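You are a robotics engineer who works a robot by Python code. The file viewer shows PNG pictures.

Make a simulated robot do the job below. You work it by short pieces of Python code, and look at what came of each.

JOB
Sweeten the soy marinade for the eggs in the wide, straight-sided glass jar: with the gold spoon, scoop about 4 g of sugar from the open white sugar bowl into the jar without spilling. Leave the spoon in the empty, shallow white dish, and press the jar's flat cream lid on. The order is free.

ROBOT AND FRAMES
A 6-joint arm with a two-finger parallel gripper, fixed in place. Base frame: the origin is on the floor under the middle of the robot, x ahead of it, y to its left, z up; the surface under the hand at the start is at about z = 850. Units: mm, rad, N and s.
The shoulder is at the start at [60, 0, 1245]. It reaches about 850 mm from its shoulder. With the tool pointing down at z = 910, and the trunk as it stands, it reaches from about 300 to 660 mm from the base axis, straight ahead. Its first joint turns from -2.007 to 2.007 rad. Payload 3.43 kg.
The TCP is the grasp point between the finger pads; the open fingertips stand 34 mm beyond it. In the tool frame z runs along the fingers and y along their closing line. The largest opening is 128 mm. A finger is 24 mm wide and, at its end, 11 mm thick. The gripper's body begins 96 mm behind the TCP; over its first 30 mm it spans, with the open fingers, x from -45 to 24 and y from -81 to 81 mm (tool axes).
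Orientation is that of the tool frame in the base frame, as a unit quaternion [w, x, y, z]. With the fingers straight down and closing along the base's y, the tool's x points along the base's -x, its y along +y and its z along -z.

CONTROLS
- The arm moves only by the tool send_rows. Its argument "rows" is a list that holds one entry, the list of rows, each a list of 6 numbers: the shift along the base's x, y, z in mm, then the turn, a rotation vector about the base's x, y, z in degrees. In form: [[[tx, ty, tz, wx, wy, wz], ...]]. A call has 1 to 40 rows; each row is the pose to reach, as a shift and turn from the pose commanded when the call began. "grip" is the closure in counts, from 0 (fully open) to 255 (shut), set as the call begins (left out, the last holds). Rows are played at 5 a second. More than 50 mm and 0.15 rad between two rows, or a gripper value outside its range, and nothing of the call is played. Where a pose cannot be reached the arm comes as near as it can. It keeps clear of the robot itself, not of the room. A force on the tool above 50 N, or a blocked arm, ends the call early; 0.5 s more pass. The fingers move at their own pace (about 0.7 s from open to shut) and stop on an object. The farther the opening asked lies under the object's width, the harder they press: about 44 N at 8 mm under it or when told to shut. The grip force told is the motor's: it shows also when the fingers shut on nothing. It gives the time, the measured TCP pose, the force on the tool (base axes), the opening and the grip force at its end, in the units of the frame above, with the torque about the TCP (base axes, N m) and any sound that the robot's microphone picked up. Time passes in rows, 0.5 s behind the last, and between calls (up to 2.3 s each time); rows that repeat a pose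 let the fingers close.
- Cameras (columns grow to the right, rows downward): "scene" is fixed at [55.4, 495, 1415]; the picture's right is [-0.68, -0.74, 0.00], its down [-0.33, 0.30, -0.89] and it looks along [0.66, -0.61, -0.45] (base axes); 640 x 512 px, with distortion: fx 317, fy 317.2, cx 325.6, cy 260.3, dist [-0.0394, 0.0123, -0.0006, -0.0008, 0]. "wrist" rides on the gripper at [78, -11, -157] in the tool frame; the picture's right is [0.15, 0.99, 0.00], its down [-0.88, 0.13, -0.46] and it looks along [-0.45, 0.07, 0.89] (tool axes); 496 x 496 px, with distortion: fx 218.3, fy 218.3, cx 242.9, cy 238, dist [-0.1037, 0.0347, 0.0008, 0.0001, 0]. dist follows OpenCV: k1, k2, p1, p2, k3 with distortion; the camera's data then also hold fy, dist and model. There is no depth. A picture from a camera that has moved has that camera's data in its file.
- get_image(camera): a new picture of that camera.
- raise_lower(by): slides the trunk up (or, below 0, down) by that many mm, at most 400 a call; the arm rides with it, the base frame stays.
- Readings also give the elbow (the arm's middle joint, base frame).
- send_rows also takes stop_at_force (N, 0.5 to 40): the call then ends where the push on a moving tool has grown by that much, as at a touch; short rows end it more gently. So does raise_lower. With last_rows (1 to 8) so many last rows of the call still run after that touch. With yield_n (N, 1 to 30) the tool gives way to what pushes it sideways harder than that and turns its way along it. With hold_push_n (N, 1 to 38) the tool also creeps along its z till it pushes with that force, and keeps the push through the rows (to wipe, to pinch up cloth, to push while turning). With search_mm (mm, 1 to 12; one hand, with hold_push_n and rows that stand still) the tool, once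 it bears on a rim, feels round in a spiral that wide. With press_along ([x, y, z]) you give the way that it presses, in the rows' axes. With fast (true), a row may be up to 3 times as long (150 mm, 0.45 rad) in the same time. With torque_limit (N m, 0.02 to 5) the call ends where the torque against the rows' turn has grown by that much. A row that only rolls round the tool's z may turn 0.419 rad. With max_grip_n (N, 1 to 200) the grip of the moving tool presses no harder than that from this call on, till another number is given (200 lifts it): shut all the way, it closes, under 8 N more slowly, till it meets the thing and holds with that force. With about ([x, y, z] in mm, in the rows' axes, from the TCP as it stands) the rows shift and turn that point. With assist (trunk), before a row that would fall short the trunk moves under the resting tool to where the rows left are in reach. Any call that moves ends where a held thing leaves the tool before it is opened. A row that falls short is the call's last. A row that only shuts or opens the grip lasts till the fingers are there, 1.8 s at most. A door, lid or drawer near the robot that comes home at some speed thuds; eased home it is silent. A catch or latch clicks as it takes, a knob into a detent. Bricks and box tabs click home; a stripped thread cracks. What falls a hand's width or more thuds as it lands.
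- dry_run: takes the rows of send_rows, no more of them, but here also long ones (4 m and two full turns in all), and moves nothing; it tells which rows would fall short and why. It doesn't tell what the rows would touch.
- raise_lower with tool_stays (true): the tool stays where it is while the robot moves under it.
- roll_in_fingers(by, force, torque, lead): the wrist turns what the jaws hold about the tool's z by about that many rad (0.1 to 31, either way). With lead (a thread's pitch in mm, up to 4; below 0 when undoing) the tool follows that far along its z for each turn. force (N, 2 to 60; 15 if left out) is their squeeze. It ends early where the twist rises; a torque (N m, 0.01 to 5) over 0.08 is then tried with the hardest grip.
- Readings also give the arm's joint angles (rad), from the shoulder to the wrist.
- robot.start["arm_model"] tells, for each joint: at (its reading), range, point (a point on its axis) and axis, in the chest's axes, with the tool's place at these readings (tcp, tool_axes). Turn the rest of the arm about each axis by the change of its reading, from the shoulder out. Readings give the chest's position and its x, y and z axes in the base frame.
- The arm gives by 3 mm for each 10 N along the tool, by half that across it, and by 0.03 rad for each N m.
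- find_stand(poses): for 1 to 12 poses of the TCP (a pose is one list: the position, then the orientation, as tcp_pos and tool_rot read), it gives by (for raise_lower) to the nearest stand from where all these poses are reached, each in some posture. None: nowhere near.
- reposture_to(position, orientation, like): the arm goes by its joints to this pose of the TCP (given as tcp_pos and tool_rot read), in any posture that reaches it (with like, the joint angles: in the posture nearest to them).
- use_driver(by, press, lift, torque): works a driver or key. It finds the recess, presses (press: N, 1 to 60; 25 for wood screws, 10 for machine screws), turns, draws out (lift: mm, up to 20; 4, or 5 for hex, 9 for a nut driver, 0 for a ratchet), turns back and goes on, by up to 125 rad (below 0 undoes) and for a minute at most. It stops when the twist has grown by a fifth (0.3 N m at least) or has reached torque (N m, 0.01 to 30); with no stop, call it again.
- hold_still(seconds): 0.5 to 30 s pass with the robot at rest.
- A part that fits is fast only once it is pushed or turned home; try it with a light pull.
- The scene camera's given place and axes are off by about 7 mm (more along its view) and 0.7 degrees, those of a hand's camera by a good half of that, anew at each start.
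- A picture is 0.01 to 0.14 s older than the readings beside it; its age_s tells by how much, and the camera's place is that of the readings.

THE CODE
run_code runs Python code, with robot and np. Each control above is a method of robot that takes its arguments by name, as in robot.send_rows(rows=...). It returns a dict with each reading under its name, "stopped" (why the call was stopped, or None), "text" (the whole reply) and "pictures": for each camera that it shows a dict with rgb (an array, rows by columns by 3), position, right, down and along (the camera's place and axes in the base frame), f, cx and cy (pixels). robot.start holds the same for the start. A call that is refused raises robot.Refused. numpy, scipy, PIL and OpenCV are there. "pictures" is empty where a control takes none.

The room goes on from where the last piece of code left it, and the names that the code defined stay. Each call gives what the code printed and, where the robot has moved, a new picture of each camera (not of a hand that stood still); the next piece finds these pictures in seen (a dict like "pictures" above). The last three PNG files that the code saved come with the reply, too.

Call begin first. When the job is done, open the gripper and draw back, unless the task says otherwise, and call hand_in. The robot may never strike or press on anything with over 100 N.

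Request:
begin()

```text
The code runs in /workdir/runs/start0.
time: 0.0
tcp_pos: [417.0, -149.8, 1225.1]
tool_rot: [0.0, 0.0, 1.0, 0.0]
force: [-0.5, 0.4, -0.3]
torque: [-0.01, 0.03, 0.01]
finger_gap: 127.9
grasp_force: 0.0
joint angles: [0.396, 0.176, 0.0, 1.691, 0.0, 1.274, -0.396]
elbow: [140.2, -34.2, 1532.4]
trunk travel left (down, up): [-925.0, 65.0]
chest position: [0.5, 0.0, 1245.2]
chest axes: [[1.0, 0.0, 0.0], [0.0, 1.0, 0.0], [0.0, 0.0, 1.0]]
at 0 s; pictures: scene, wrist
```

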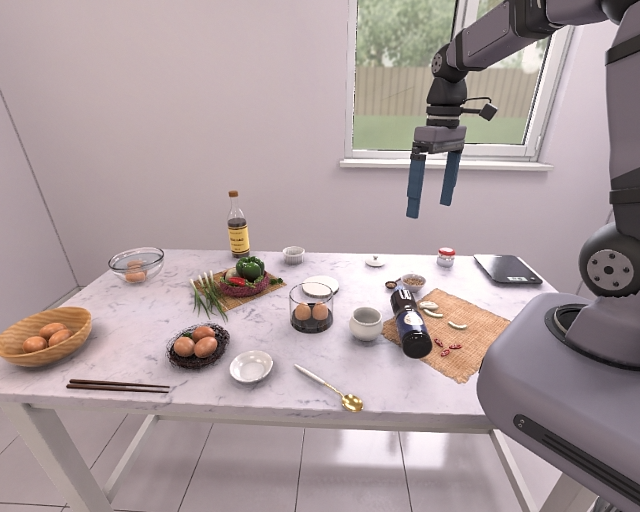

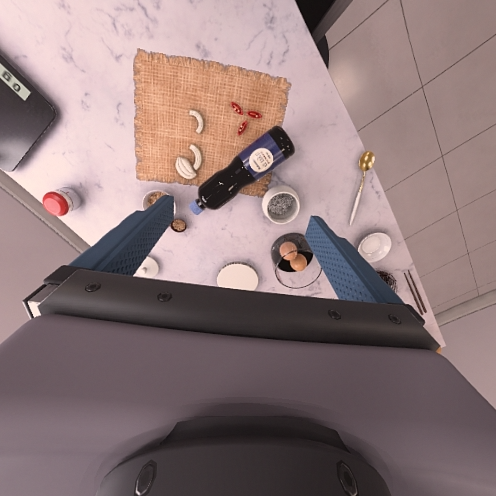

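```python
import cv2, json
from PIL import Image
print(robot.start.keys())
for k,v in robot.start.items():
    if k!='pictures': print(k, v)
for c,p in robot.start['pictures'].items():
    print(c,{k:(v if k!='rgb' else v.shape) for k,v in p.items()})
def crop(p,box,s,name):
    im=Image.fromarray(p['rgb']).crop(box)
    im=im.resize((im.width*s,im.height*s),Image.LANCZOS); im.save(name)
crop(robot.start['pictures']['scene'],(210,230,490,430),4,'a.png')
crop(robot.start['pictures']['wrist'],(130,100,430,310),4,'b.png')
```

```text
dict_keys(['stopped', 'text', 'time', 'tcp_pos', 'tool_rot', 'force', 'torque', 'finger_gap', 'grasp_force', 'joint angles', 'elbow', 'trunk travel left (down, up)', 'chest position', 'chest axes', 'pictures', 'arm_model'])
stopped None
text time: 0.0
tcp_pos: [417.0, -149.8, 1225.1]
tool_rot: [0.0, 0.0, 1.0, 0.0]
force: [-0.5, 0.4, -0.3]
torque: [-0.01, 0.03, 0.01]
finger_gap: 127.9
grasp_force: 0.0
joint angles: [0.396, 0.176, 0.0, 1.691, 0.0, 1.274, -0.396]
elbow: [140.2, -34.2, 1532.4]
trunk travel left (down, up): [-925.0, 65.0]
chest position: [0.5, 0.0, 1245.2]
chest axes: [[1.0, 0.0, 0.0], [0.0, 1.0, 0.0], [0.0, 0.0, 1.0]]
time 0.0
tcp_pos [417.0, -149.8, 1225.1]
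tool_rot [0.0, 0.0, 1.0, 0.0]
force [-0.5, 0.4, -0.3]
torque [-0.01, 0.03, 0.01]
finger_gap 127.9
grasp_force 0.0
joint angles [0.396, 0.176, 0.0, 1.691, 0.0, 1.274, -0.396]
elbow [140.2, -34.2, 1532.4]
trunk travel left (down, up) [-925.0, 65.0]
chest position [0.5, 0.0, 1245.2]
chest axes [[1.0, 0.0, 0.0], [0.0, 1.0, 0.0], [0.0, 0.0, 1.0]]
arm_model {'at': [0.39654, 0.1768, 0.0, 1.6907, 0.0, 1.27409, -0.39654], 'range': [[-1.95477, 1.95477], [-0.31416, 2.70526], [0.0, 0.0], [0.03491, 2.56563], [-2.86234, 2.86234], [-2.00713, 2.00713], [-3.00197, 3.00197]], 'point': [[60.0, 0.0, -100.0], [60.0, 0.0, 0.0], [74.5, -6.1, 87.7], [140.0, -33.5, 286.2], [234.9, -73.3, 291.3], [416.7, -149.4, 231.1], [416.7, -149.4, 161.1]], 'axis': [[0.0, 0.0, -1.0], [0.3862, 0.9224, 0.0], [0.0, 0.0, 0.0], [0.3862, 0.9224, 0.0], [0.8821, -0.3694, -0.2924], [0.3862, 0.9224, 0.0], [0.0, 0.0, -1.0]], 'slides': [False, False, False, False, False, False, False], 'tcp': [416.7, -149.4, -19.9], 'tool_axes': [[-1.0, 0.0, 0.0], [0.0, 1.0, 0.0], [0.0, 0.0, -1.0]]}
scene {'position': array([  55.4,  495. , 1415. ]), 'right': array([-0.6768, -0.7362,  0.    ]), 'down': array([-0.3296,  0.3031, -0.8941]), 'along': array([ 0.6582, -0.6052, -0.4478]), 'f': 317.0, 'cx': 325.6, 'cy': 260.3, 'fy': 317.2, 'dist': array([-0.0394,  0.0123, -0.0006, -0.0008,  0.    ]), 'model': 'radial', 'age_s': 0.101, 'rgb': (512, 640, 3)}
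wrist {'position': array([ 338.3, -161.2, 1382.6]), 'right': array([-1.473e-01,  9.891e-01, -3.000e-04]), 'down': array([0.8804, 0.1313, 0.4556]), 'along': array([ 0.4507,  0.0668, -0.8902]), 'f': 218.3, 'cx': 242.9, 'cy': 238.0, 'fy': 218.3, 'dist': array([-1.037e-01,  3.470e-02,  8.000e-04,  1.000e-04,  0.000e+00]), 'model': 'radial', 'age_s': 0.09, 'rgb': (496, 496, 3)}
at 0 s; pictures: a.png, b.png
```

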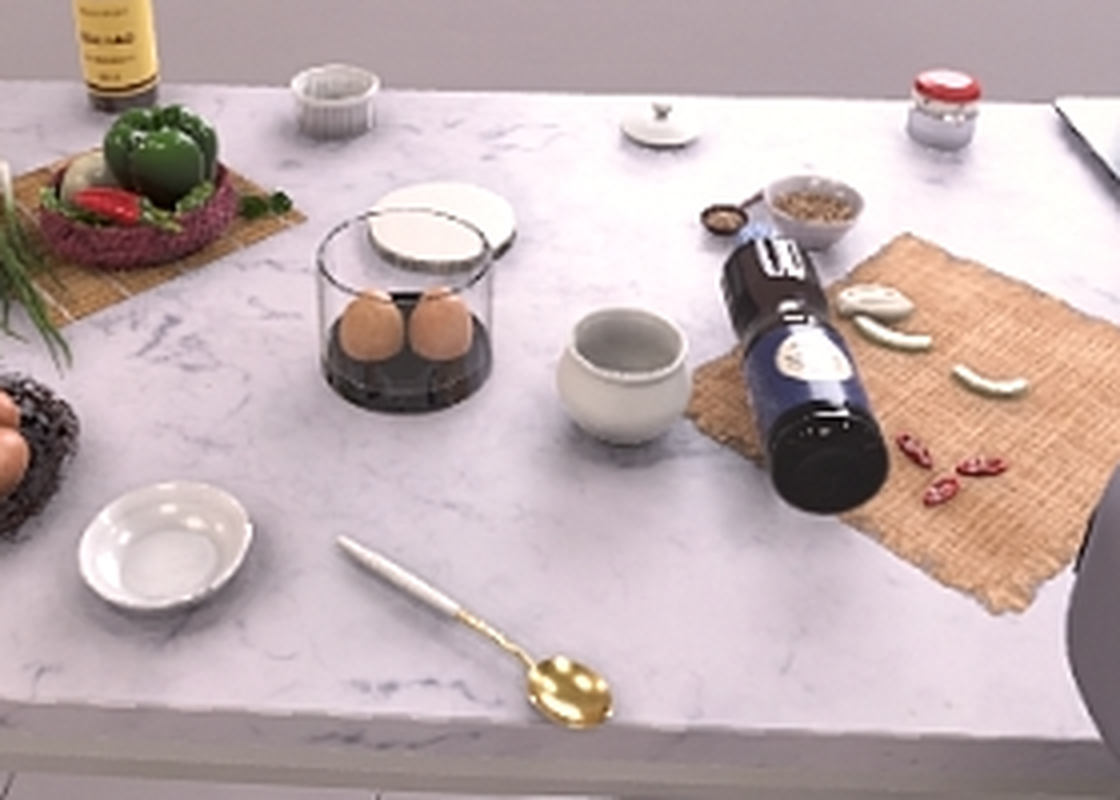

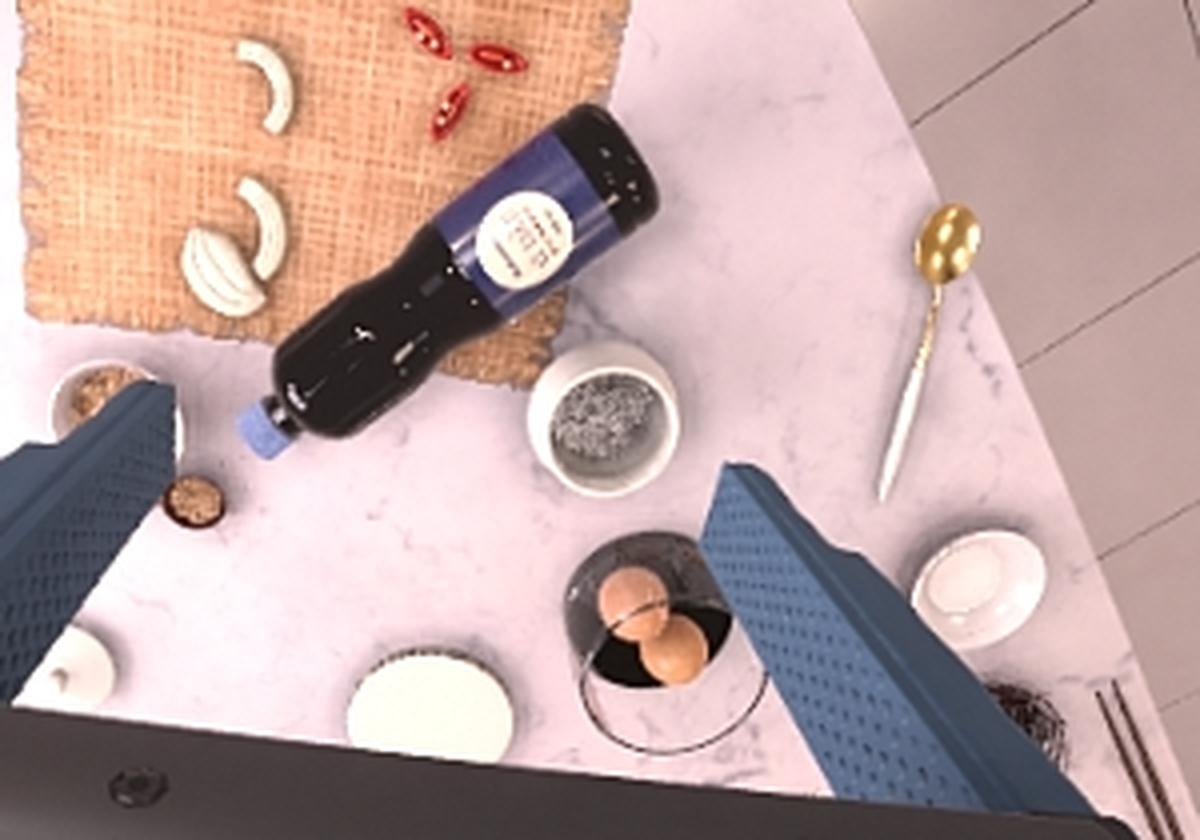

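```python
from scipy.spatial.transform import Rotation as Rot
np.set_printoptions(precision=2,suppress=True,linewidth=150)
def K(p): return np.array([[p['f'],0,p['cx']],[0,p['fy'],p['cy']],[0,0,1]])
def RC(p): return np.array([p['right'],p['down'],p['along']]).T
def ray(p,uv):
    n=cv2.undistortPointsIter(np.array(uv,float).reshape(1,1,2),K(p),np.array(p['dist']),None,None,(3,100,1e-9))[0,0]
    d=RC(p)@np.array([n[0],n[1],1]); return np.array(p['position']),d/np.linalg.norm(d)
def onz(p,uv,z):
    o,d=ray(p,uv); return o+d*(z-o[2])/d[2]
def proj(p,X):
    X=np.array(X,float).reshape(-1,3); Xc=(X-p['position'])@RC(p)
    uv,_=cv2.projectPoints(Xc,np.zeros(3),np.zeros(3),K(p),np.array(p['dist'])); return uv[:,0]
def tri(*obs):
    A=np.zeros((3,3));b=np.zeros(3);rs=[]
    for p,uv in obs:
        o,d=ray(p,uv);M=np.eye(3)-np.outer(d,d);A+=M;b+=M@o;rs.append((o,M))
    X=np.linalg.solve(A,b); return X,[round(float(np.linalg.norm(M@(X-o))),1) for o,M in rs]
S0=robot.start['pictures']['scene'];W0=robot.start['pictures']['wrist']
sa=lambda x,y:(210+x/4-.5,230+y/4-.5); wb=lambda x,y:(130+x/4-.5,100+y/4-.5)
for n,a,b in [('handle end',(340,540),(882,498)),('handle junction',(461,613),(917,370)),('spoon bowl',(570,691),(947,242)),('spoon neck',(532,662),(938,287)),('sugar rim',(630,342),(609,427)),('jar rim',(405,250),(675,676)),('lid',(441,222),(430,715)),('dish',(166,544),(979,589)),('chili',(941,491),(450,111)),('chili2',(982,466),(497,58))]:
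    print(n,tri((S0,sa(*a)),(W0,wb(*b))))
```

```text
handle end (array([525.46, 163.58, 845.97]), [1.4, 1.4])
handle junction (array([433.47, 150.48, 850.68]), [0.5, 0.5])
spoon bowl (array([356.13, 141.99, 848.37]), [0.4, 0.4])
spoon neck (array([382.09, 144.91, 850.61]), [0.0, 0.0])
sugar rim (array([484.99, -49.88, 909.42]), [0.6, 0.6])
jar rim (array([628.18,  20.78, 942.54]), [3.4, 3.4])
lid (array([ 746.94, -117.78,  855.5 ]), [4.0, 4.0])
dish (array([576.12, 251.07, 863.21]), [2.3, 2.3])
chili (array([ 322.87, -168.66,  819.21]), [12.5, 12.5])
chili2 (array([ 293.77, -147.97,  872.02]), [12.7, 12.7])
at 0 s; pictures: none, as the robot has not moved
```

```python
def q2R(q): return Rot.from_quat([q[1],q[2],q[3],q[0]]).as_matrix()
def R2q(R):
    q=Rot.from_matrix(R).as_quat(); return [float(q[3]),float(q[0]),float(q[1]),float(q[2])]
st={'r':robot.start}
def upd(r):
    st['r']=r; return r
def P(): return np.array(st['r']['tcp_pos'],float)
def RR(): return q2R(st['r']['tool_rot'])
def show(r=None):
    r=r or st['r']
    print({k:r.get(k) for k in ['stopped','time','tcp_pos','force','torque','finger_gap','grasp_force','joint angles','chest position']})
def toolR(yaw,lean=0,roll=0):
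    # yaw: heading (deg) of tool x when vertical; lean: tool z swung toward the heading
    y=np.radians(yaw);a=np.radians(lean)
    d=np.array([np.cos(y),np.sin(y),0]);u=np.array([0,0,1.])
    z=np.sin(a)*d-np.cos(a)*u;x=np.cos(a)*d+np.sin(a)*u
    R=np.array([x,np.cross(z,x),z]).T
    return Rot.from_rotvec(d*np.radians(roll)).as_matrix()@R
def mkrows(poses,p0=None,R0=None):
    p0=P() if p0 is None else p0; R0=RR() if R0 is None else R0
    return [[float(v) for v in list(np.array(p)-p0)+list(np.degrees(Rot.from_matrix(R@R0.T).as_rotvec()))] for p,R in poses]
def interp(p0,R0,p1,R1,step=25,astep=5,ease=True):
    p1=np.array(p1,float);rv=Rot.from_matrix(R1@R0.T).as_rotvec()
    n=max(np.linalg.norm(p1-p0)/step,np.degrees(np.linalg.norm(rv))/astep)
    n=max(1,int(np.ceil(n*(1.57 if ease else 1))))
    out=[]
    for i in range(1,n+1):
        s=(1-np.cos(np.pi*i/n))/2 if ease else i/n
        out.append((p0+(p1-p0)*s,Rot.from_rotvec(rv*s).as_matrix()@R0))
    return out
def play(poses,**kw):
    r=None
    for i in range(0,len(poses),40):
        r=upd(robot.send_rows(rows=[mkrows(poses[i:i+40])],**kw))
        if r['stopped']: print('STOP',r['text']); break
    return r
def goto(p,R=None,step=35,astep=7,ease=True,**kw):
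    R=RR() if R is None else R
    return play(interp(P(),RR(),p,R,step,astep,ease),**kw)
def dry(poses):
    r=robot.dry_run(rows=[mkrows(poses)]); print(r['text']); return r
pics={}
def snap(name):
    r=robot.get_image(camera='wrist'); w=r['pictures']['wrist']
    r=robot.get_image(camera='scene'); s=r['pictures']['scene']
    pics[name]={'w':w,'s':s,'p':P(),'R':RR()}; return pics[name]
for uv in [(5,395),(200,405),(400,413),(480,416)]: print(onz(S0,uv,848))
dry([(np.array([520,-40,1090.]),toolR(180))])
```

```text
[878.02 693.36 848.  ]
[567.12 383.24 848.  ]
[271.56  89.02 848.  ]
[155.14 -23.9  848.  ]
every row is in reach
at 0 s; pictures: scene, wrist
```

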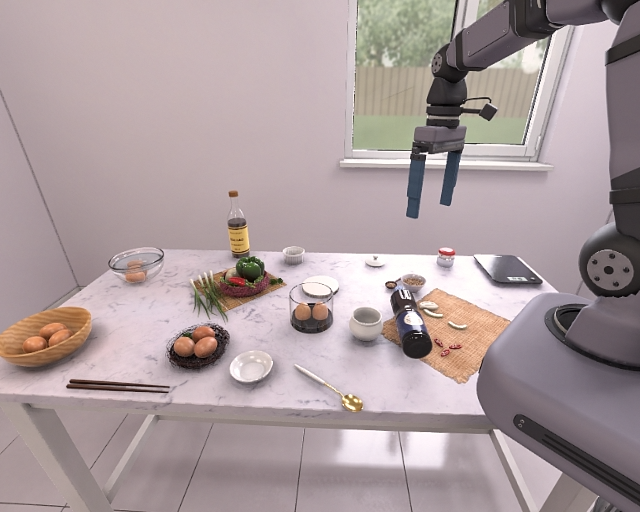

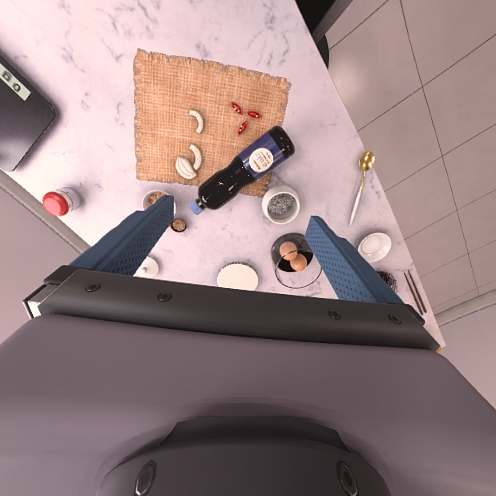

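```python
goto([540,-40,1090],toolR(180));show();snap('A')
goto([550,-40,1000],toolR(180));show();snap('B')
crop(pics['A']['w'],(100,60,400,300),4,'a.png')
crop(pics['B']['w'],(100,40,400,280),4,'b.png')
```

```text
{'stopped': None, 'time': 2.4, 'tcp_pos': [539.8, -38.6, 1088.4], 'force': [-0.3, 0.0, 0.2], 'torque': [0.01, 0.03, -0.01], 'finger_gap': 127.9, 'grasp_force': 0.0, 'joint angles': [0.082, 0.63, 0.0, 1.477, -0.002, 1.037, -0.082], 'chest position': [0.5, 0.0, 1245.2]}
{'stopped': None, 'time': 3.6, 'tcp_pos': [550.7, -40.9, 1000.5], 'force': [-0.3, -0.4, 0.0], 'torque': [0.02, 0.03, -0.02], 'finger_gap': 127.9, 'grasp_force': 0.1, 'joint angles': [0.084, 0.817, 0.0, 1.464, 0.0, 0.862, -0.084], 'chest position': [0.5, 0.0, 1245.2]}
at 4 s; pictures: scene, wrist, a.png, b.png
```

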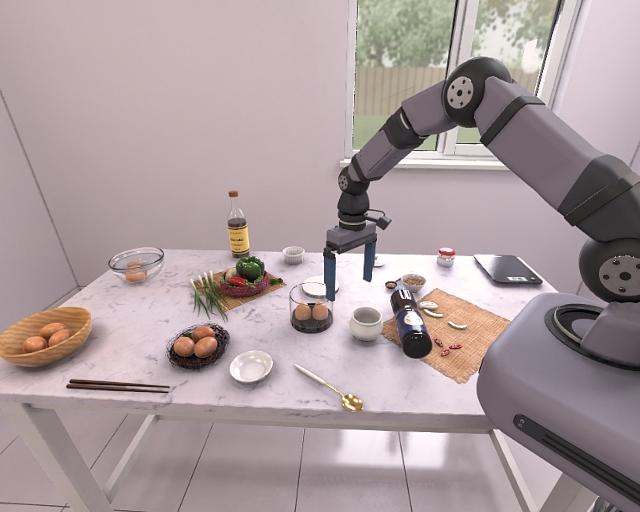

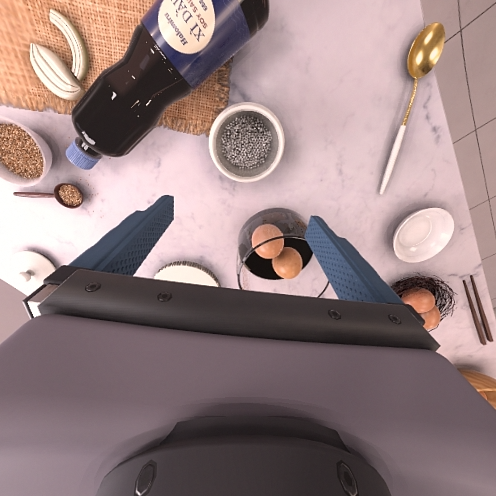

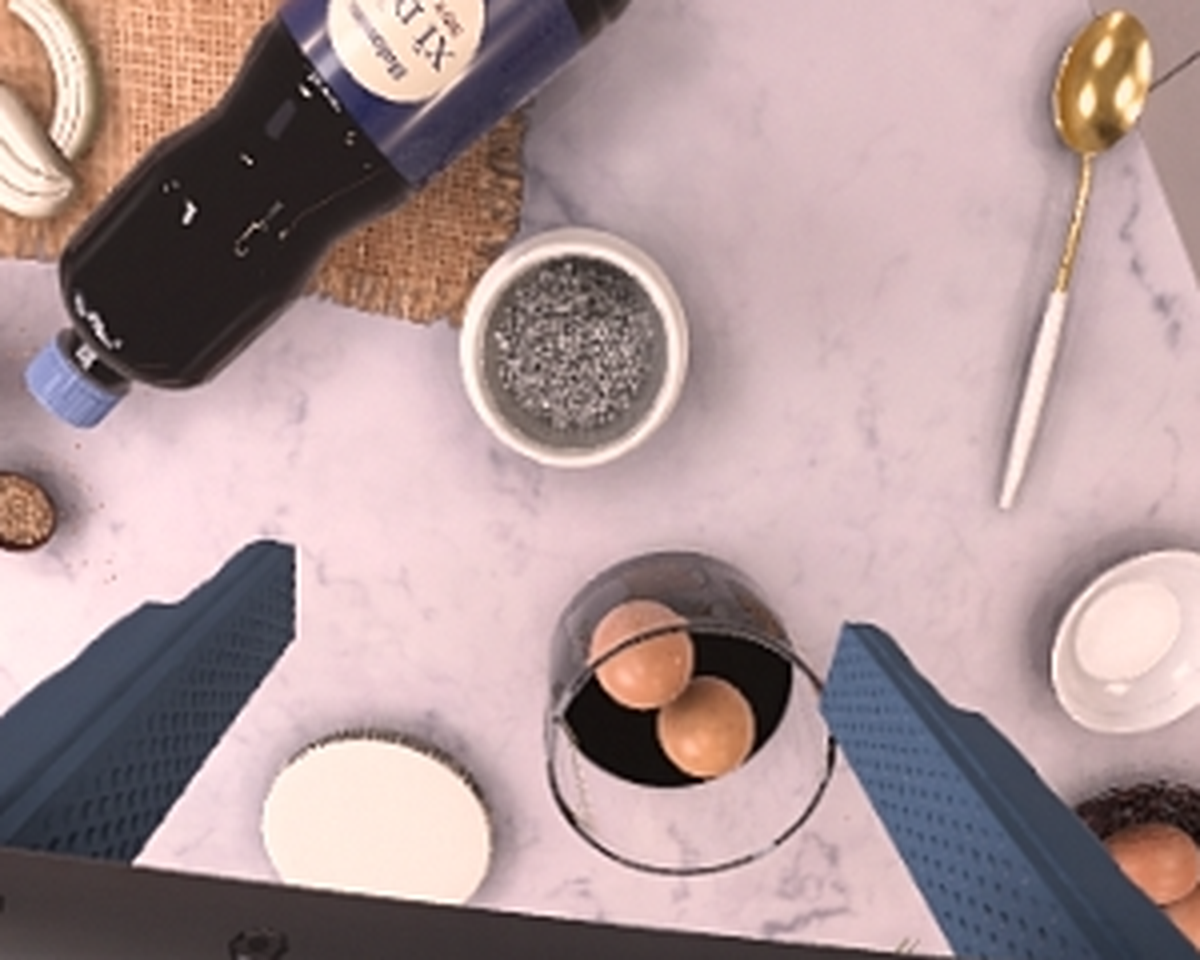

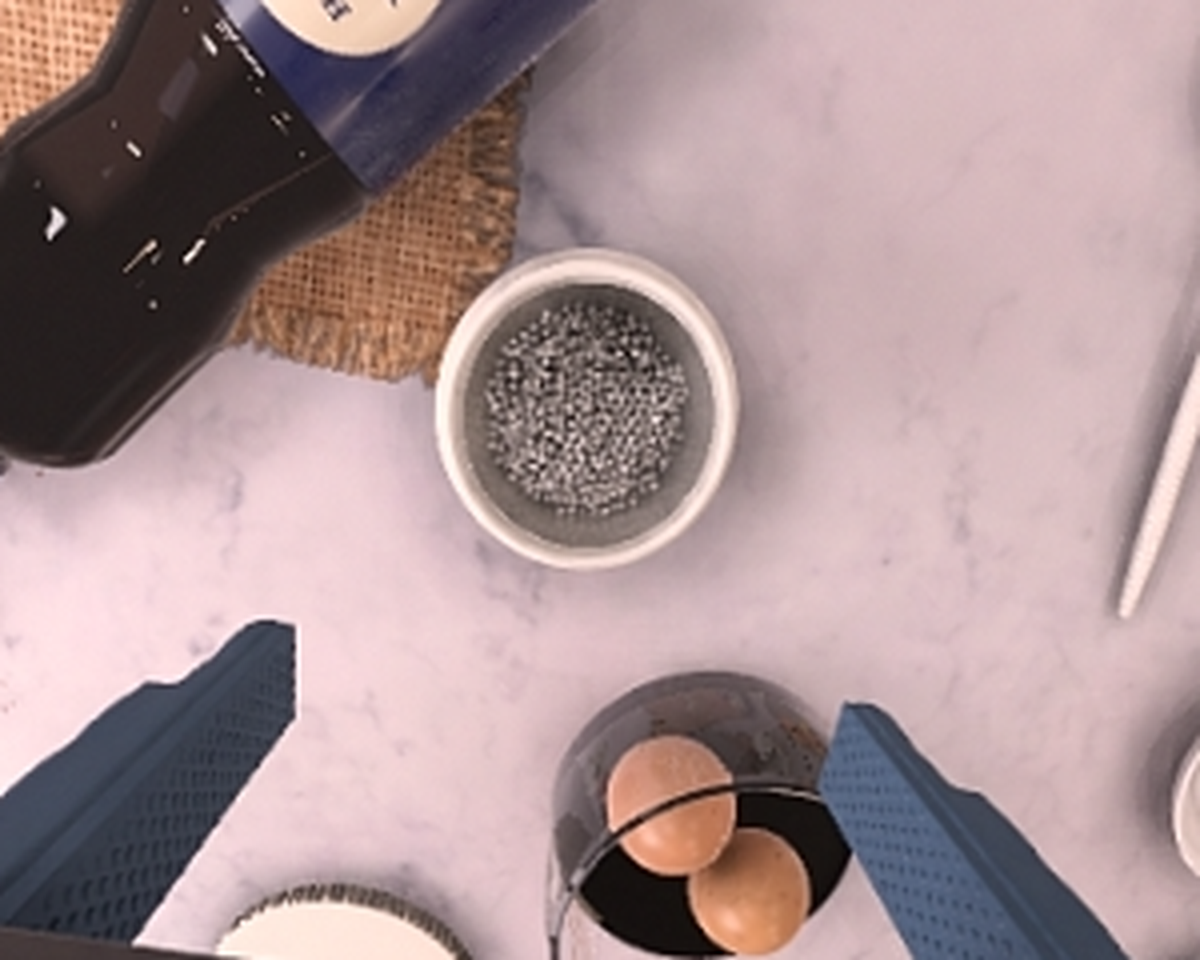

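```python
views={'C':([450,-40,1000],toolR(180)),'D':([480,-20,1020],toolR(240)),'E':([500,30,1020],toolR(270)),'F':([500,140,1000],toolR(225)),'G':([480,150,960],toolR(185)),'H':([430,150,960],toolR(150)),'I':([520,120,1030],toolR(120)),'J':([520,-80,1030],toolR(110)),'K':([600,0,1040],toolR(180,-20))}
for k,(p,R) in views.items():
    r=robot.dry_run(rows=[mkrows([(np.array(p,float),R)])])
    print(k,r['text'])
    if 'every row' not in r['text']: continue
    goto(p,R,astep=8); upd(robot.hold_still(seconds=0.5)); show(); snap(k)
ims=[pics[k]['w']['rgb'][:330] for k in views if k in pics]
while len(ims)<9: ims.append(ims[0]*0)
Image.fromarray(np.vstack([np.hstack(ims[i*3:i*3+3]) for i in range(3)])).save('a.png')
```

```text
C every row is in reach
{'stopped': None, 'time': 5.6, 'tcp_pos': [449.4, -40.6, 1001.2], 'force': [-0.4, 0.2, -0.6], 'torque': [0.0, -0.02, 0.0], 'finger_gap': 127.9, 'grasp_force': 0.0, 'joint angles': [0.103, 0.555, 0.0, 1.969, 0.0, 0.613, -0.103], 'chest position': [0.5, 0.0, 1245.2]}
D every row is in reach
{'stopped': None, 'time': 8.7, 'tcp_pos': [479.2, -19.4, 1019.7], 'force': [-0.6, -0.5, -1.5], 'torque': [0.01, 0.01, 0.02], 'finger_gap': 127.9, 'grasp_force': 0.0, 'joint angles': [0.047, 0.579, 0.0, 1.834, 0.003, 0.726, -1.096], 'chest position': [0.5, 0.0, 1245.2]}
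E every row is in reach
{'stopped': None, 'time': 10.9, 'tcp_pos': [501.1, 30.1, 1019.8], 'force': [0.3, 0.2, 0.5], 'torque': [0.0, -0.01, -0.02], 'finger_gap': 127.9, 'grasp_force': 0.0, 'joint angles': [-0.07, 0.639, 0.0, 1.724, -0.005, 0.782, -1.499], 'chest position': [0.5, 0.0, 1245.2]}
F every row is in reach
{'stopped': None, 'time': 13.4, 'tcp_pos': [499.1, 140.5, 1000.8], 'force': [-0.4, -0.6, 0.0], 'torque': [-0.02, 0.02, 0.0], 'finger_gap': 127.9, 'grasp_force': 0.1, 'joint angles': [-0.311, 0.73, 0.0, 1.639, -0.007, 0.771, -0.473], 'chest position': [0.5, 0.0, 1245.2]}
G every row is in reach
{'stopped': None, 'time': 16.0, 'tcp_pos': [479.7, 148.2, 960.0], 'force': [0.3, 0.1, 0.3], 'torque': [-0.04, -0.01, -0.01], 'finger_gap': 127.9, 'grasp_force': 0.0, 'joint angles': [-0.339, 0.784, 0.0, 1.709, 0.003, 0.648, 0.253], 'chest position': [0.5, 0.0, 1245.2]}
H every row is in reach
{'stopped': None, 'time': 18.3, 'tcp_pos': [430.3, 152.0, 959.1], 'force': [0.1, 0.0, 1.3], 'torque': [-0.01, 0.0, 0.0], 'finger_gap': 127.9, 'grasp_force': 0.0, 'joint angles': [-0.384, 0.686, 0.0, 1.92, 0.01, 0.534, 0.895], 'chest position': [0.5, 0.0, 1245.2]}
I every row is in reach
{'stopped': None, 'time': 20.3, 'tcp_pos': [519.3, 118.7, 1029.4], 'force': [0.0, 0.0, -1.0], 'torque': [0.02, -0.02, -0.01], 'finger_gap': 127.9, 'grasp_force': 0.0, 'joint angles': [-0.253, 0.71, 0.0, 1.552, 0.0, 0.883, 1.297], 'chest position': [0.5, 0.0, 1245.2]}
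J every row is in reach
{'stopped': None, 'time': 23.0, 'tcp_pos': [521.2, -78.2, 1029.7], 'force': [-0.4, -0.2, 0.0], 'torque': [-0.02, -0.01, -0.02], 'finger_gap': 127.9, 'grasp_force': 0.0, 'joint angles': [0.166, 0.689, 0.0, 1.587, -0.007, 0.867, 1.061], 'chest position': [0.5, 0.0, 1245.2]}
K every row is in reach
{'stopped': None, 'time': 26.8, 'tcp_pos': [599.6, -1.1, 1041.7], 'force': [-1.1, -0.1, -0.3], 'torque': [0.02, -0.01, -0.02], 'finger_gap': 127.9, 'grasp_force': 0.0, 'joint angles': [0.005, 0.656, 0.0, 1.669, 0.016, 0.468, -0.016], 'chest position': [0.5, 0.0, 1245.2]}
at 27 s; pictures: scene, wrist, a.png
```

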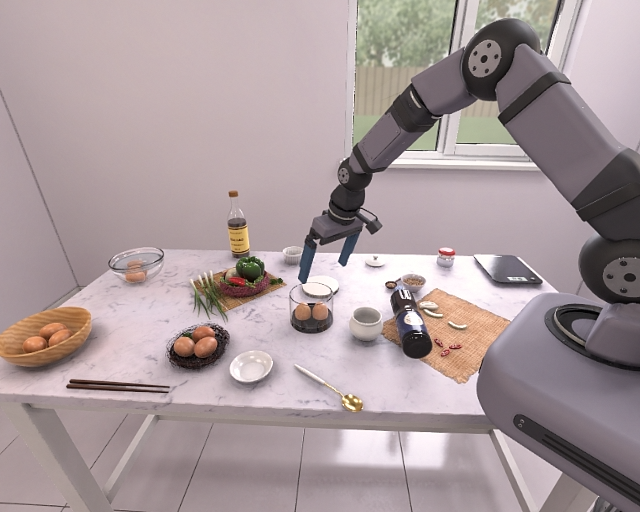

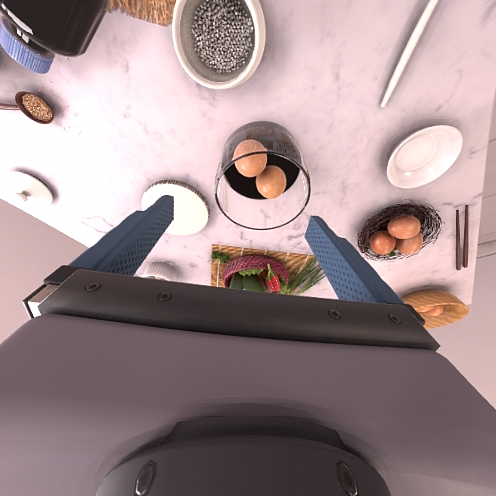

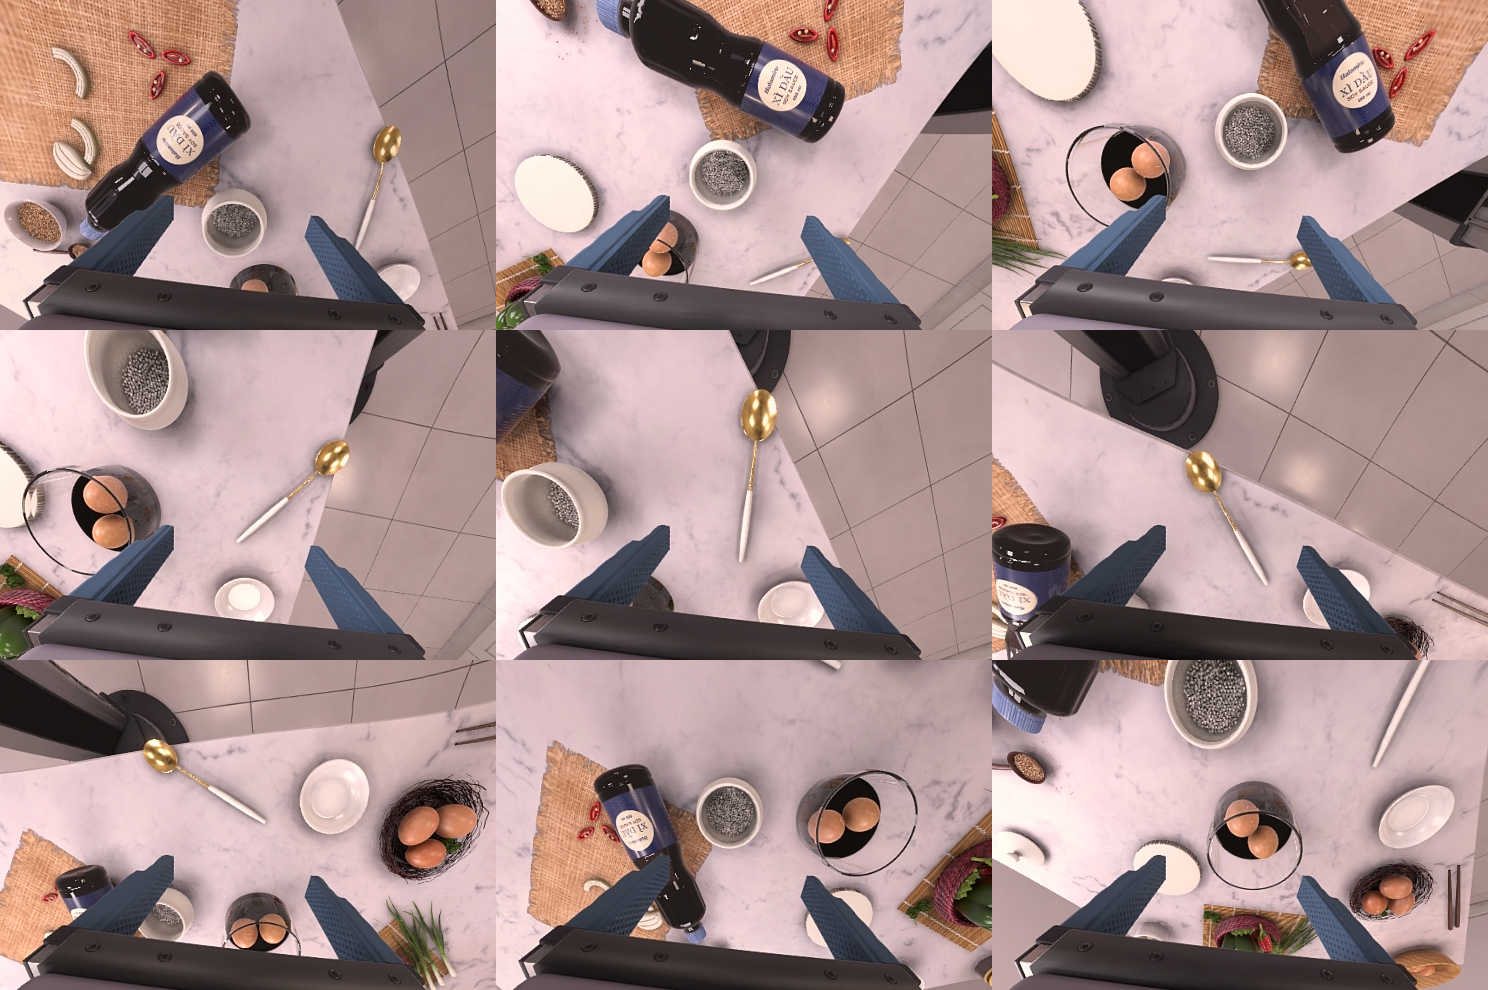

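```python
from scipy.optimize import least_squares
def ortho(p,z,x0=250,x1=850,y0=-350,y1=400,res=0.7):
    xs=np.arange(x0,x1,res);ys=np.arange(y0,y1,res)
    X,Y=np.meshgrid(xs,ys,indexing='ij')
    pts=np.stack([X.ravel(),Y.ravel(),np.full(X.size,z)],1)
    Xc=(pts-p['position'])@RC(p)
    x=Xc[:,0]/Xc[:,2];y=Xc[:,1]/Xc[:,2];r2=x*x+y*y
    k1,k2,p1,p2,k3=p['dist'];f=1+k1*r2+k2*r2*r2
    u=(x*f+2*p1*x*y+p2*(r2+2*x*x))*p['f']+p['cx'];v=(y*f+p1*(r2+2*y*y)+2*p2*x*y)*p['fy']+p['cy']
    bad=(Xc[:,2]<=0)|(r2>4);u[bad]=-9;v[bad]=-9
    u=u.reshape(X.shape).astype('f4');v=v.reshape(X.shape).astype('f4')
    return cv2.remap(p['rgb'],u,v,cv2.INTER_CUBIC),u,v
mask=np.full((496,496),255,np.uint8)
cv2.fillPoly(mask,[np.array([(0,280),(55,260),(160,188),(182,192),(180,230),(145,272),(325,290),(300,235),(308,208),(330,212),(410,295),(496,330),(496,496),(0,496)])],0)
sift=cv2.SIFT_create(contrastThreshold=0.008)
F={}
for k in pics:
    o,u,v=ortho(pics[k]['w'],848)
    m=cv2.erode(cv2.remap(mask,u,v,cv2.INTER_NEAREST),np.ones((15,15),np.uint8))
    g=cv2.cvtColor(o,cv2.COLOR_RGB2GRAY)
    kp,de=sift.detectAndCompute(g,m)
    xy=np.array([q.pt for q in kp]);W=np.stack([250+xy[:,1]*.7,-350+xy[:,0]*.7,np.full(len(xy),848)],1)
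    ok=W[:,1]<W[:,0]-190
    F[k]=(W[ok],proj(pics[k]['w'],W[ok]),de[ok])
M=[];ks=list(F)
bf=cv2.BFMatcher()
for i,a in enumerate(ks):
    for b in ks[i+1:]:
        n=0
        for m1,m2 in bf.knnMatch(F[a][2],F[b][2],k=2):
            if m1.distance<.75*m2.distance and np.linalg.norm(F[a][0][m1.queryIdx]-F[b][0][m1.trainIdx])<12:
                M.append((a,b,F[a][1][m1.queryIdx],F[b][1][m1.trainIdx]));n+=1
print(len(M))
def cal(pc,x):
    w=dict(pc['w']);Rt=pc['R']
    Rc=Rt@Rot.from_rotvec(x[3:6]).as_matrix()@Rt.T@RC(pc['w'])
    w['position']=pc['w']['position']+Rt@x[:3];w['right'],w['down'],w['along']=Rc.T
    return w
def und(p,uv):
    n=cv2.undistortPointsIter(np.array(uv,float).reshape(-1,1,2),K(p),np.array(p['dist']),None,None,(3,100,1e-9))[:,0]
    return np.c_[n,np.ones(len(n))]
na=und(W0,[m[2] for m in M]);nb=und(W0,[m[3] for m in M])
ia=np.array([ks.index(m[0]) for m in M]);ib=np.array([ks.index(m[1]) for m in M])
def res(x,full=False):
    C=[cal(pics[k],x) for k in ks];Ps=np.array([c['position'] for c in C]);Rs=np.array([RC(c) for c in C])
    def hit(i,n):
        d=np.einsum('nij,nj->ni',Rs[i],n);return Ps[i]+d*((x[6]-Ps[i][:,2])/d[:,2])[:,None]
    A=hit(ia,na);B=hit(ib,nb)
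    if full: return A,B
    return np.r_[(A-B)[:,:2].ravel(),x[:3]/4*.5,x[3:6]/.008*.5]
s=least_squares(res,np.r_[np.zeros(6),848],loss='cauchy',f_scale=.6,x_scale=[1,1,1,.003,.003,.003,1])
XC=s.x;print(XC[:3],np.degrees(XC[3:6]),XC[6])
A,B=res(XC,True);e=np.linalg.norm(A-B,axis=1);print(np.percentile(e,[25,50,75,90]))
A0,B0=res(np.r_[np.zeros(6),848],True);print(np.percentile(np.linalg.norm(A0-B0,axis=1),[25,50,75,90]))
for i,k in enumerate(ks):
    d=np.r_[(A-B)[ia==i],(B-A)[ib==i]];print(k,len(d),np.median(d,0))
```

```text
6703
[-1.52 -0.12 -1.95] [-0.35 -0.05 -0.11] 848.6665033995924
[0.67 1.13 1.91 4.6 ]
[1.91 3.18 4.63 6.66]
A 1926 [-0.15 -0.13  0.  ]
B 1667 [0.91 0.38 0.  ]
C 1341 [-0.1   1.55  0.  ]
D 1521 [-0.08 -0.81  0.  ]
E 1702 [-0.08 -0.02  0.  ]
F 706 [0.16 0.55 0.  ]
G 660 [ 0.19 -0.28  0.  ]
H 526 [-0.82 -0.07  0.  ]
I 864 [ 0.03 -0.45  0.  ]
J 1540 [-0.31  0.02  0.  ]
K 953 [0.06 0.07 0.  ]
at 27 s; pictures: none, as the robot has not moved
```

```python
good=e<3.0
Am=(A+B)/2
na,nb,ia,ib=na[good],nb[good],ia[good],ib[good]
# subsample
idx=np.random.default_rng(0).choice(len(na),3000,replace=False);na,nb,ia,ib=na[idx],nb[idx],ia[idx],ib[idx]
def res2(x,full=False):
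    C=[cal(pics[k],x[:6]+x[7+6*i:13+6*i]) for i,k in enumerate(ks)];Ps=np.array([c['position'] for c in C]);Rs=np.array([RC(c) for c in C])
    def hit(i,n):
        d=np.einsum('nij,nj->ni',Rs[i],n);return Ps[i]+d*((x[6]-Ps[i][:,2])/d[:,2])[:,None]
    A=hit(ia,na);B=hit(ib,nb)
    if full: return A,B
    return (A-B)[:,:2].ravel()
def res3(x):
    r=res2(x);r=np.sign(r)*np.sqrt(np.log1p((r/.4)**2))*.6
    d=x[7:].reshape(-1,6)
    return np.r_[r,x[:3]/4,x[3:6]/.008,(d[:,:3]/.4).ravel(),(d[:,3:]/.002).ravel()]
s=least_squares(res3,np.r_[XC,np.zeros(6*len(ks))],x_scale=np.r_[1,1,1,.003,.003,.003,1,np.tile([1,1,1,.003,.003,.003],len(ks))],max_nfev=30)
X2=s.x;print(X2[:3],np.degrees(X2[3:6]),X2[6]);d=X2[7:].reshape(-1,6);print(np.c_[d[:,:3],np.degrees(d[:,3:])])
A,B=res2(X2,True);print(np.percentile(np.linalg.norm(A-B,axis=1),[25,50,75,90]))
XC=X2[:7].copy()
C={k:cal(pics[k],X2[:6]+X2[7+6*i:13+6*i]) for i,k in enumerate(ks)}
def zoom(p,X,half=60,s=5,curves=(),label=''):
    c=np.round(proj(p,X)[0]).astype(int);x0,y0=c-half
    im=Image.fromarray(p['rgb']).crop((x0,y0,x0+2*half,y0+2*half)).resize((2*half*s,2*half*s),Image.BICUBIC)
    im=np.array(im)
    for j,cu in enumerate(curves):
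        uv=(proj(p,cu)-[x0,y0]+.5)*s-.5
        for q in uv: cv2.circle(im,(int(round(q[0])),int(round(q[1]))),1,[(0,255,0),(255,0,0),(0,0,255),(0,255,255),(255,255,0)][j%5],-1)
    cv2.putText(im,f'{label} {x0},{y0} x{s}',(3,14),0,.5,(0,0,255),1)
    return im
def circ(c,r,n=40): 
    t=np.linspace(0,2*np.pi,n,endpoint=False);return np.c_[c[0]+r*np.cos(t),c[1]+r*np.sin(t),np.full(n,c[2])]
def grid(ims,nc,name):
    ims=list(ims)
    while len(ims)%nc: ims.append(ims[0]*0)
    Image.fromarray(np.vstack([np.hstack(ims[i:i+nc]) for i in range(0,len(ims),nc)])).save(name)
grid([zoom(C[k],[485,-50,895],60,4,[circ([485,-50,910],38)],k) for k in 'BCEFGK'],3,'a.png')
grid([zoom(C[k],[626,21,925],80,3,[circ([626,21,942],55)],k) for k in 'AEFJKB'],3,'b.png')
```

```text
[-2.02  0.52 -3.8 ] [-0.32 -0.01  0.12] 851.4353019732733
[[-0.06  0.11 -0.15 -0.04  0.04  0.01]
 [ 0.26  0.24 -0.15  0.04  0.18  0.03]
 [-0.16 -1.05  1.6  -0.01  0.03 -0.05]
 [-0.36  0.05  0.3  -0.06 -0.13 -0.09]
 [-0.04  0.15 -0.28  0.08 -0.06 -0.05]
 [ 0.12 -0.04 -1.15  0.08  0.05  0.02]
 [ 0.15  0.08 -0.37 -0.03 -0.06 -0.01]
 [-0.07  0.93 -0.95 -0.03 -0.09  0.12]
 [-0.33 -0.63 -0.25 -0.14  0.08 -0.01]
 [ 0.21  0.22  0.69  0.03  0.06  0.05]
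 [ 0.25 -0.04  0.66  0.06 -0.1  -0.  ]]
[0.2  0.35 0.61 1.04]
at 27 s; pictures: a.png, b.png
```

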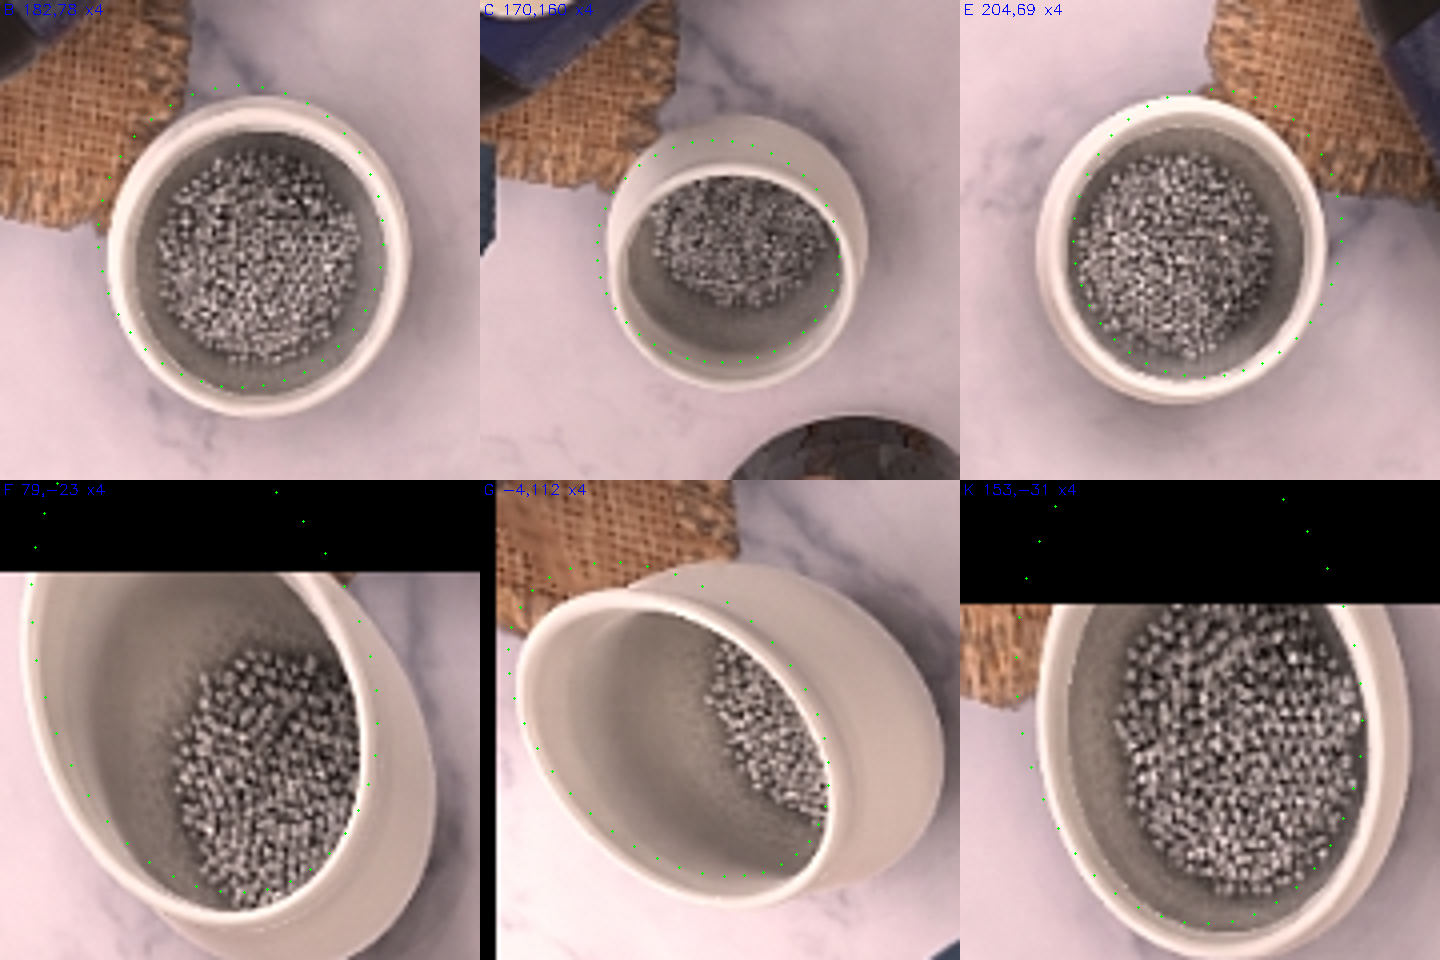

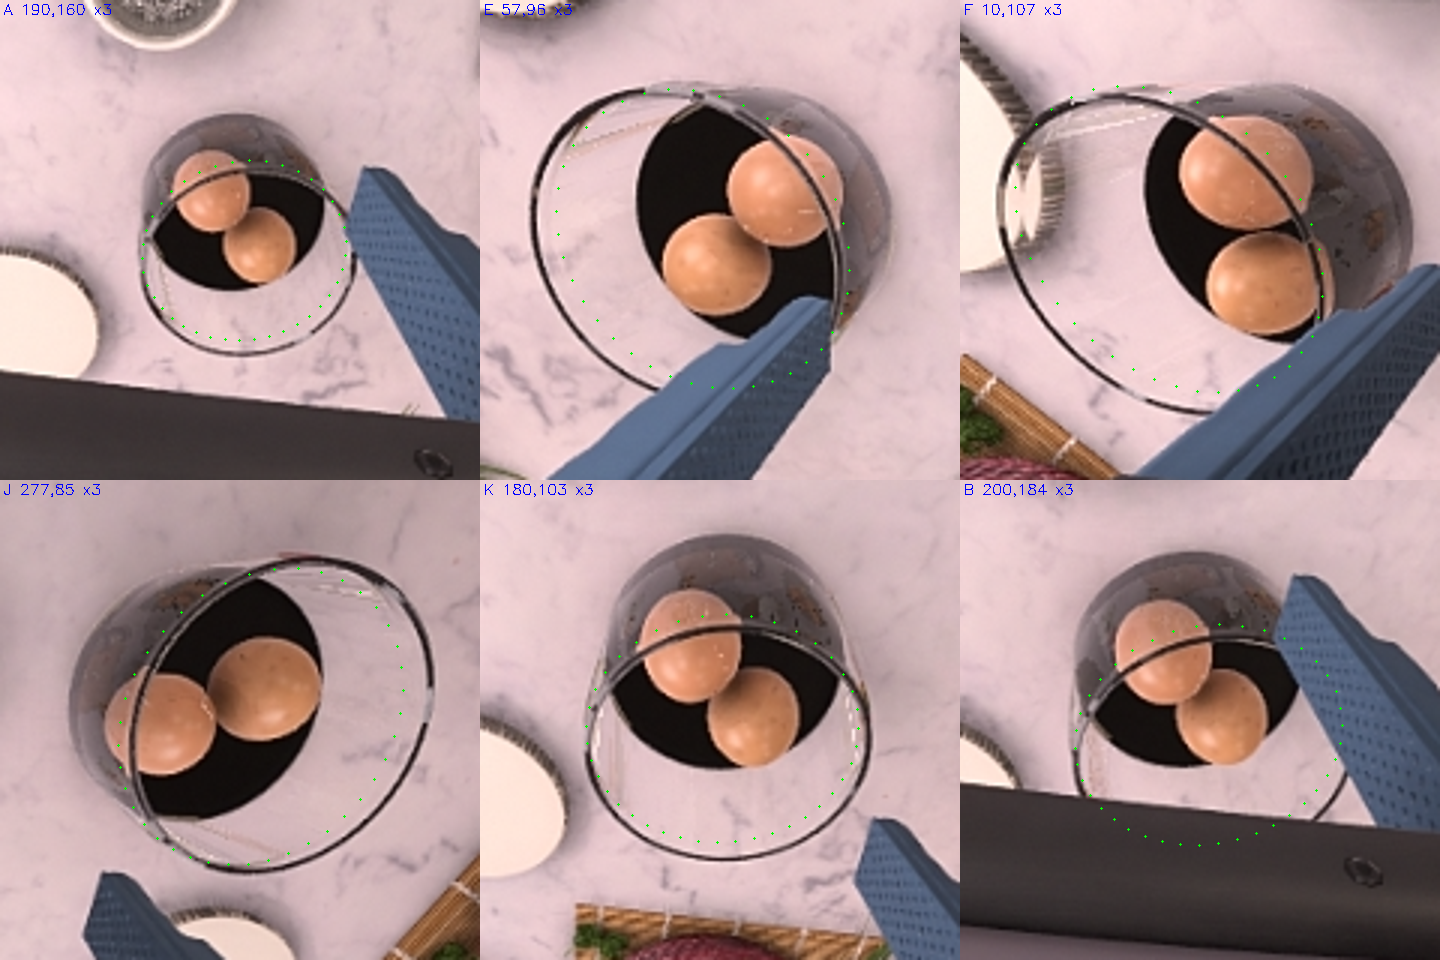

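```python
from scipy.optimize import minimize
from scipy.ndimage import map_coordinates, gaussian_filter
def gray(p,s=.6): return gaussian_filter(p['rgb'].astype(float).mean(2),s)
def samp(p,g,X):
    uv=proj(p,X);val=map_coordinates(g,[uv[:,1],uv[:,0]],order=1,mode='nearest')
    ok=map_coordinates(mask,[uv[:,1],uv[:,0]],order=0,cval=0)>0
    return val,ok
def fitring(cams,x0,sign,w=2.0,sig=(2,1,.6)):
    x=np.array(x0,float)
    for sg in sig:
        G=[gray(p,sg) for p in cams]
        def f(x):
            t=0
            for p,g in zip(cams,G):
                a,ok=samp(p,g,circ(x,x[3],120));b,_=samp(p,g,circ(x,x[3]-w*max(1,sg),120));c,_=samp(p,g,circ(x,x[3]+w*max(1,sg),120))
                v=(a-(b+c)/2) if abs(sign)==1 else (c-b)
                t+=np.sum(np.tanh(v*np.sign(sign)/30)*ok)
            return -t
        r=minimize(f,x,method='Nelder-Mead',options={'initial_simplex':np.vstack([x,x+np.eye(4)*1.5]),'xatol':.02});x=r.x
    return x,r.fun
JAR,f=fitring([C[k] for k in 'AEFJKB'],[631,22,945,57],-1);print(JAR,f)
SB,f=fitring([C[k] for k in 'BCEFGKDJ'],[491,-45,912,36],1,2.5);print(SB,f)
SBi,f=fitring([C[k] for k in 'BCEFGKDJ'],np.r_[SB[:3],SB[3]-2],2,.7,(1,.6));print(SBi,f)
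# sugar level by photo consistency
for z in range(856,890,2):
    g=np.mgrid[-15:15:.5,-15:15:.5].reshape(2,-1).T
    X=np.c_[g+SB[:2],np.full(len(g),z)]
    V=[samp(C[k],gray(C[k],.6)-gray(C[k],3),X)[0] for k in 'BEKDJ']
    cc=np.corrcoef(V);print(z,round(cc[np.triu_indices(5,1)].mean(),3),end='; ')
grid([zoom(C[k],[490,-45,895],60,4,[circ(SB,SB[3]),circ([SB[0],SB[1],872],33)],k) for k in 'BCEFGK'],3,'a.png')
grid([zoom(C[k],[445,155,855],100,3,[],k) for k in 'FGHIBA'],3,'b.png')
```

```text
[630.53  24.27 945.8   57.08] -436.0250913328404
[490.69 -44.96 915.89  36.94] -788.6646232338155
[490.97 -45.31 914.3   35.37] -746.0672654842675
856 0.208; 858 0.291; 860 0.384; 862 0.475; 864 0.544; 866 0.573; 868 0.552; 870 0.485; 872 0.391; 874 0.291; 876 0.199; 878 0.125; 880 0.07; 882 0.032; 884 0.009; 886 -0.005; 888 -0.012;
at 27 s; pictures: a.png, b.png
```

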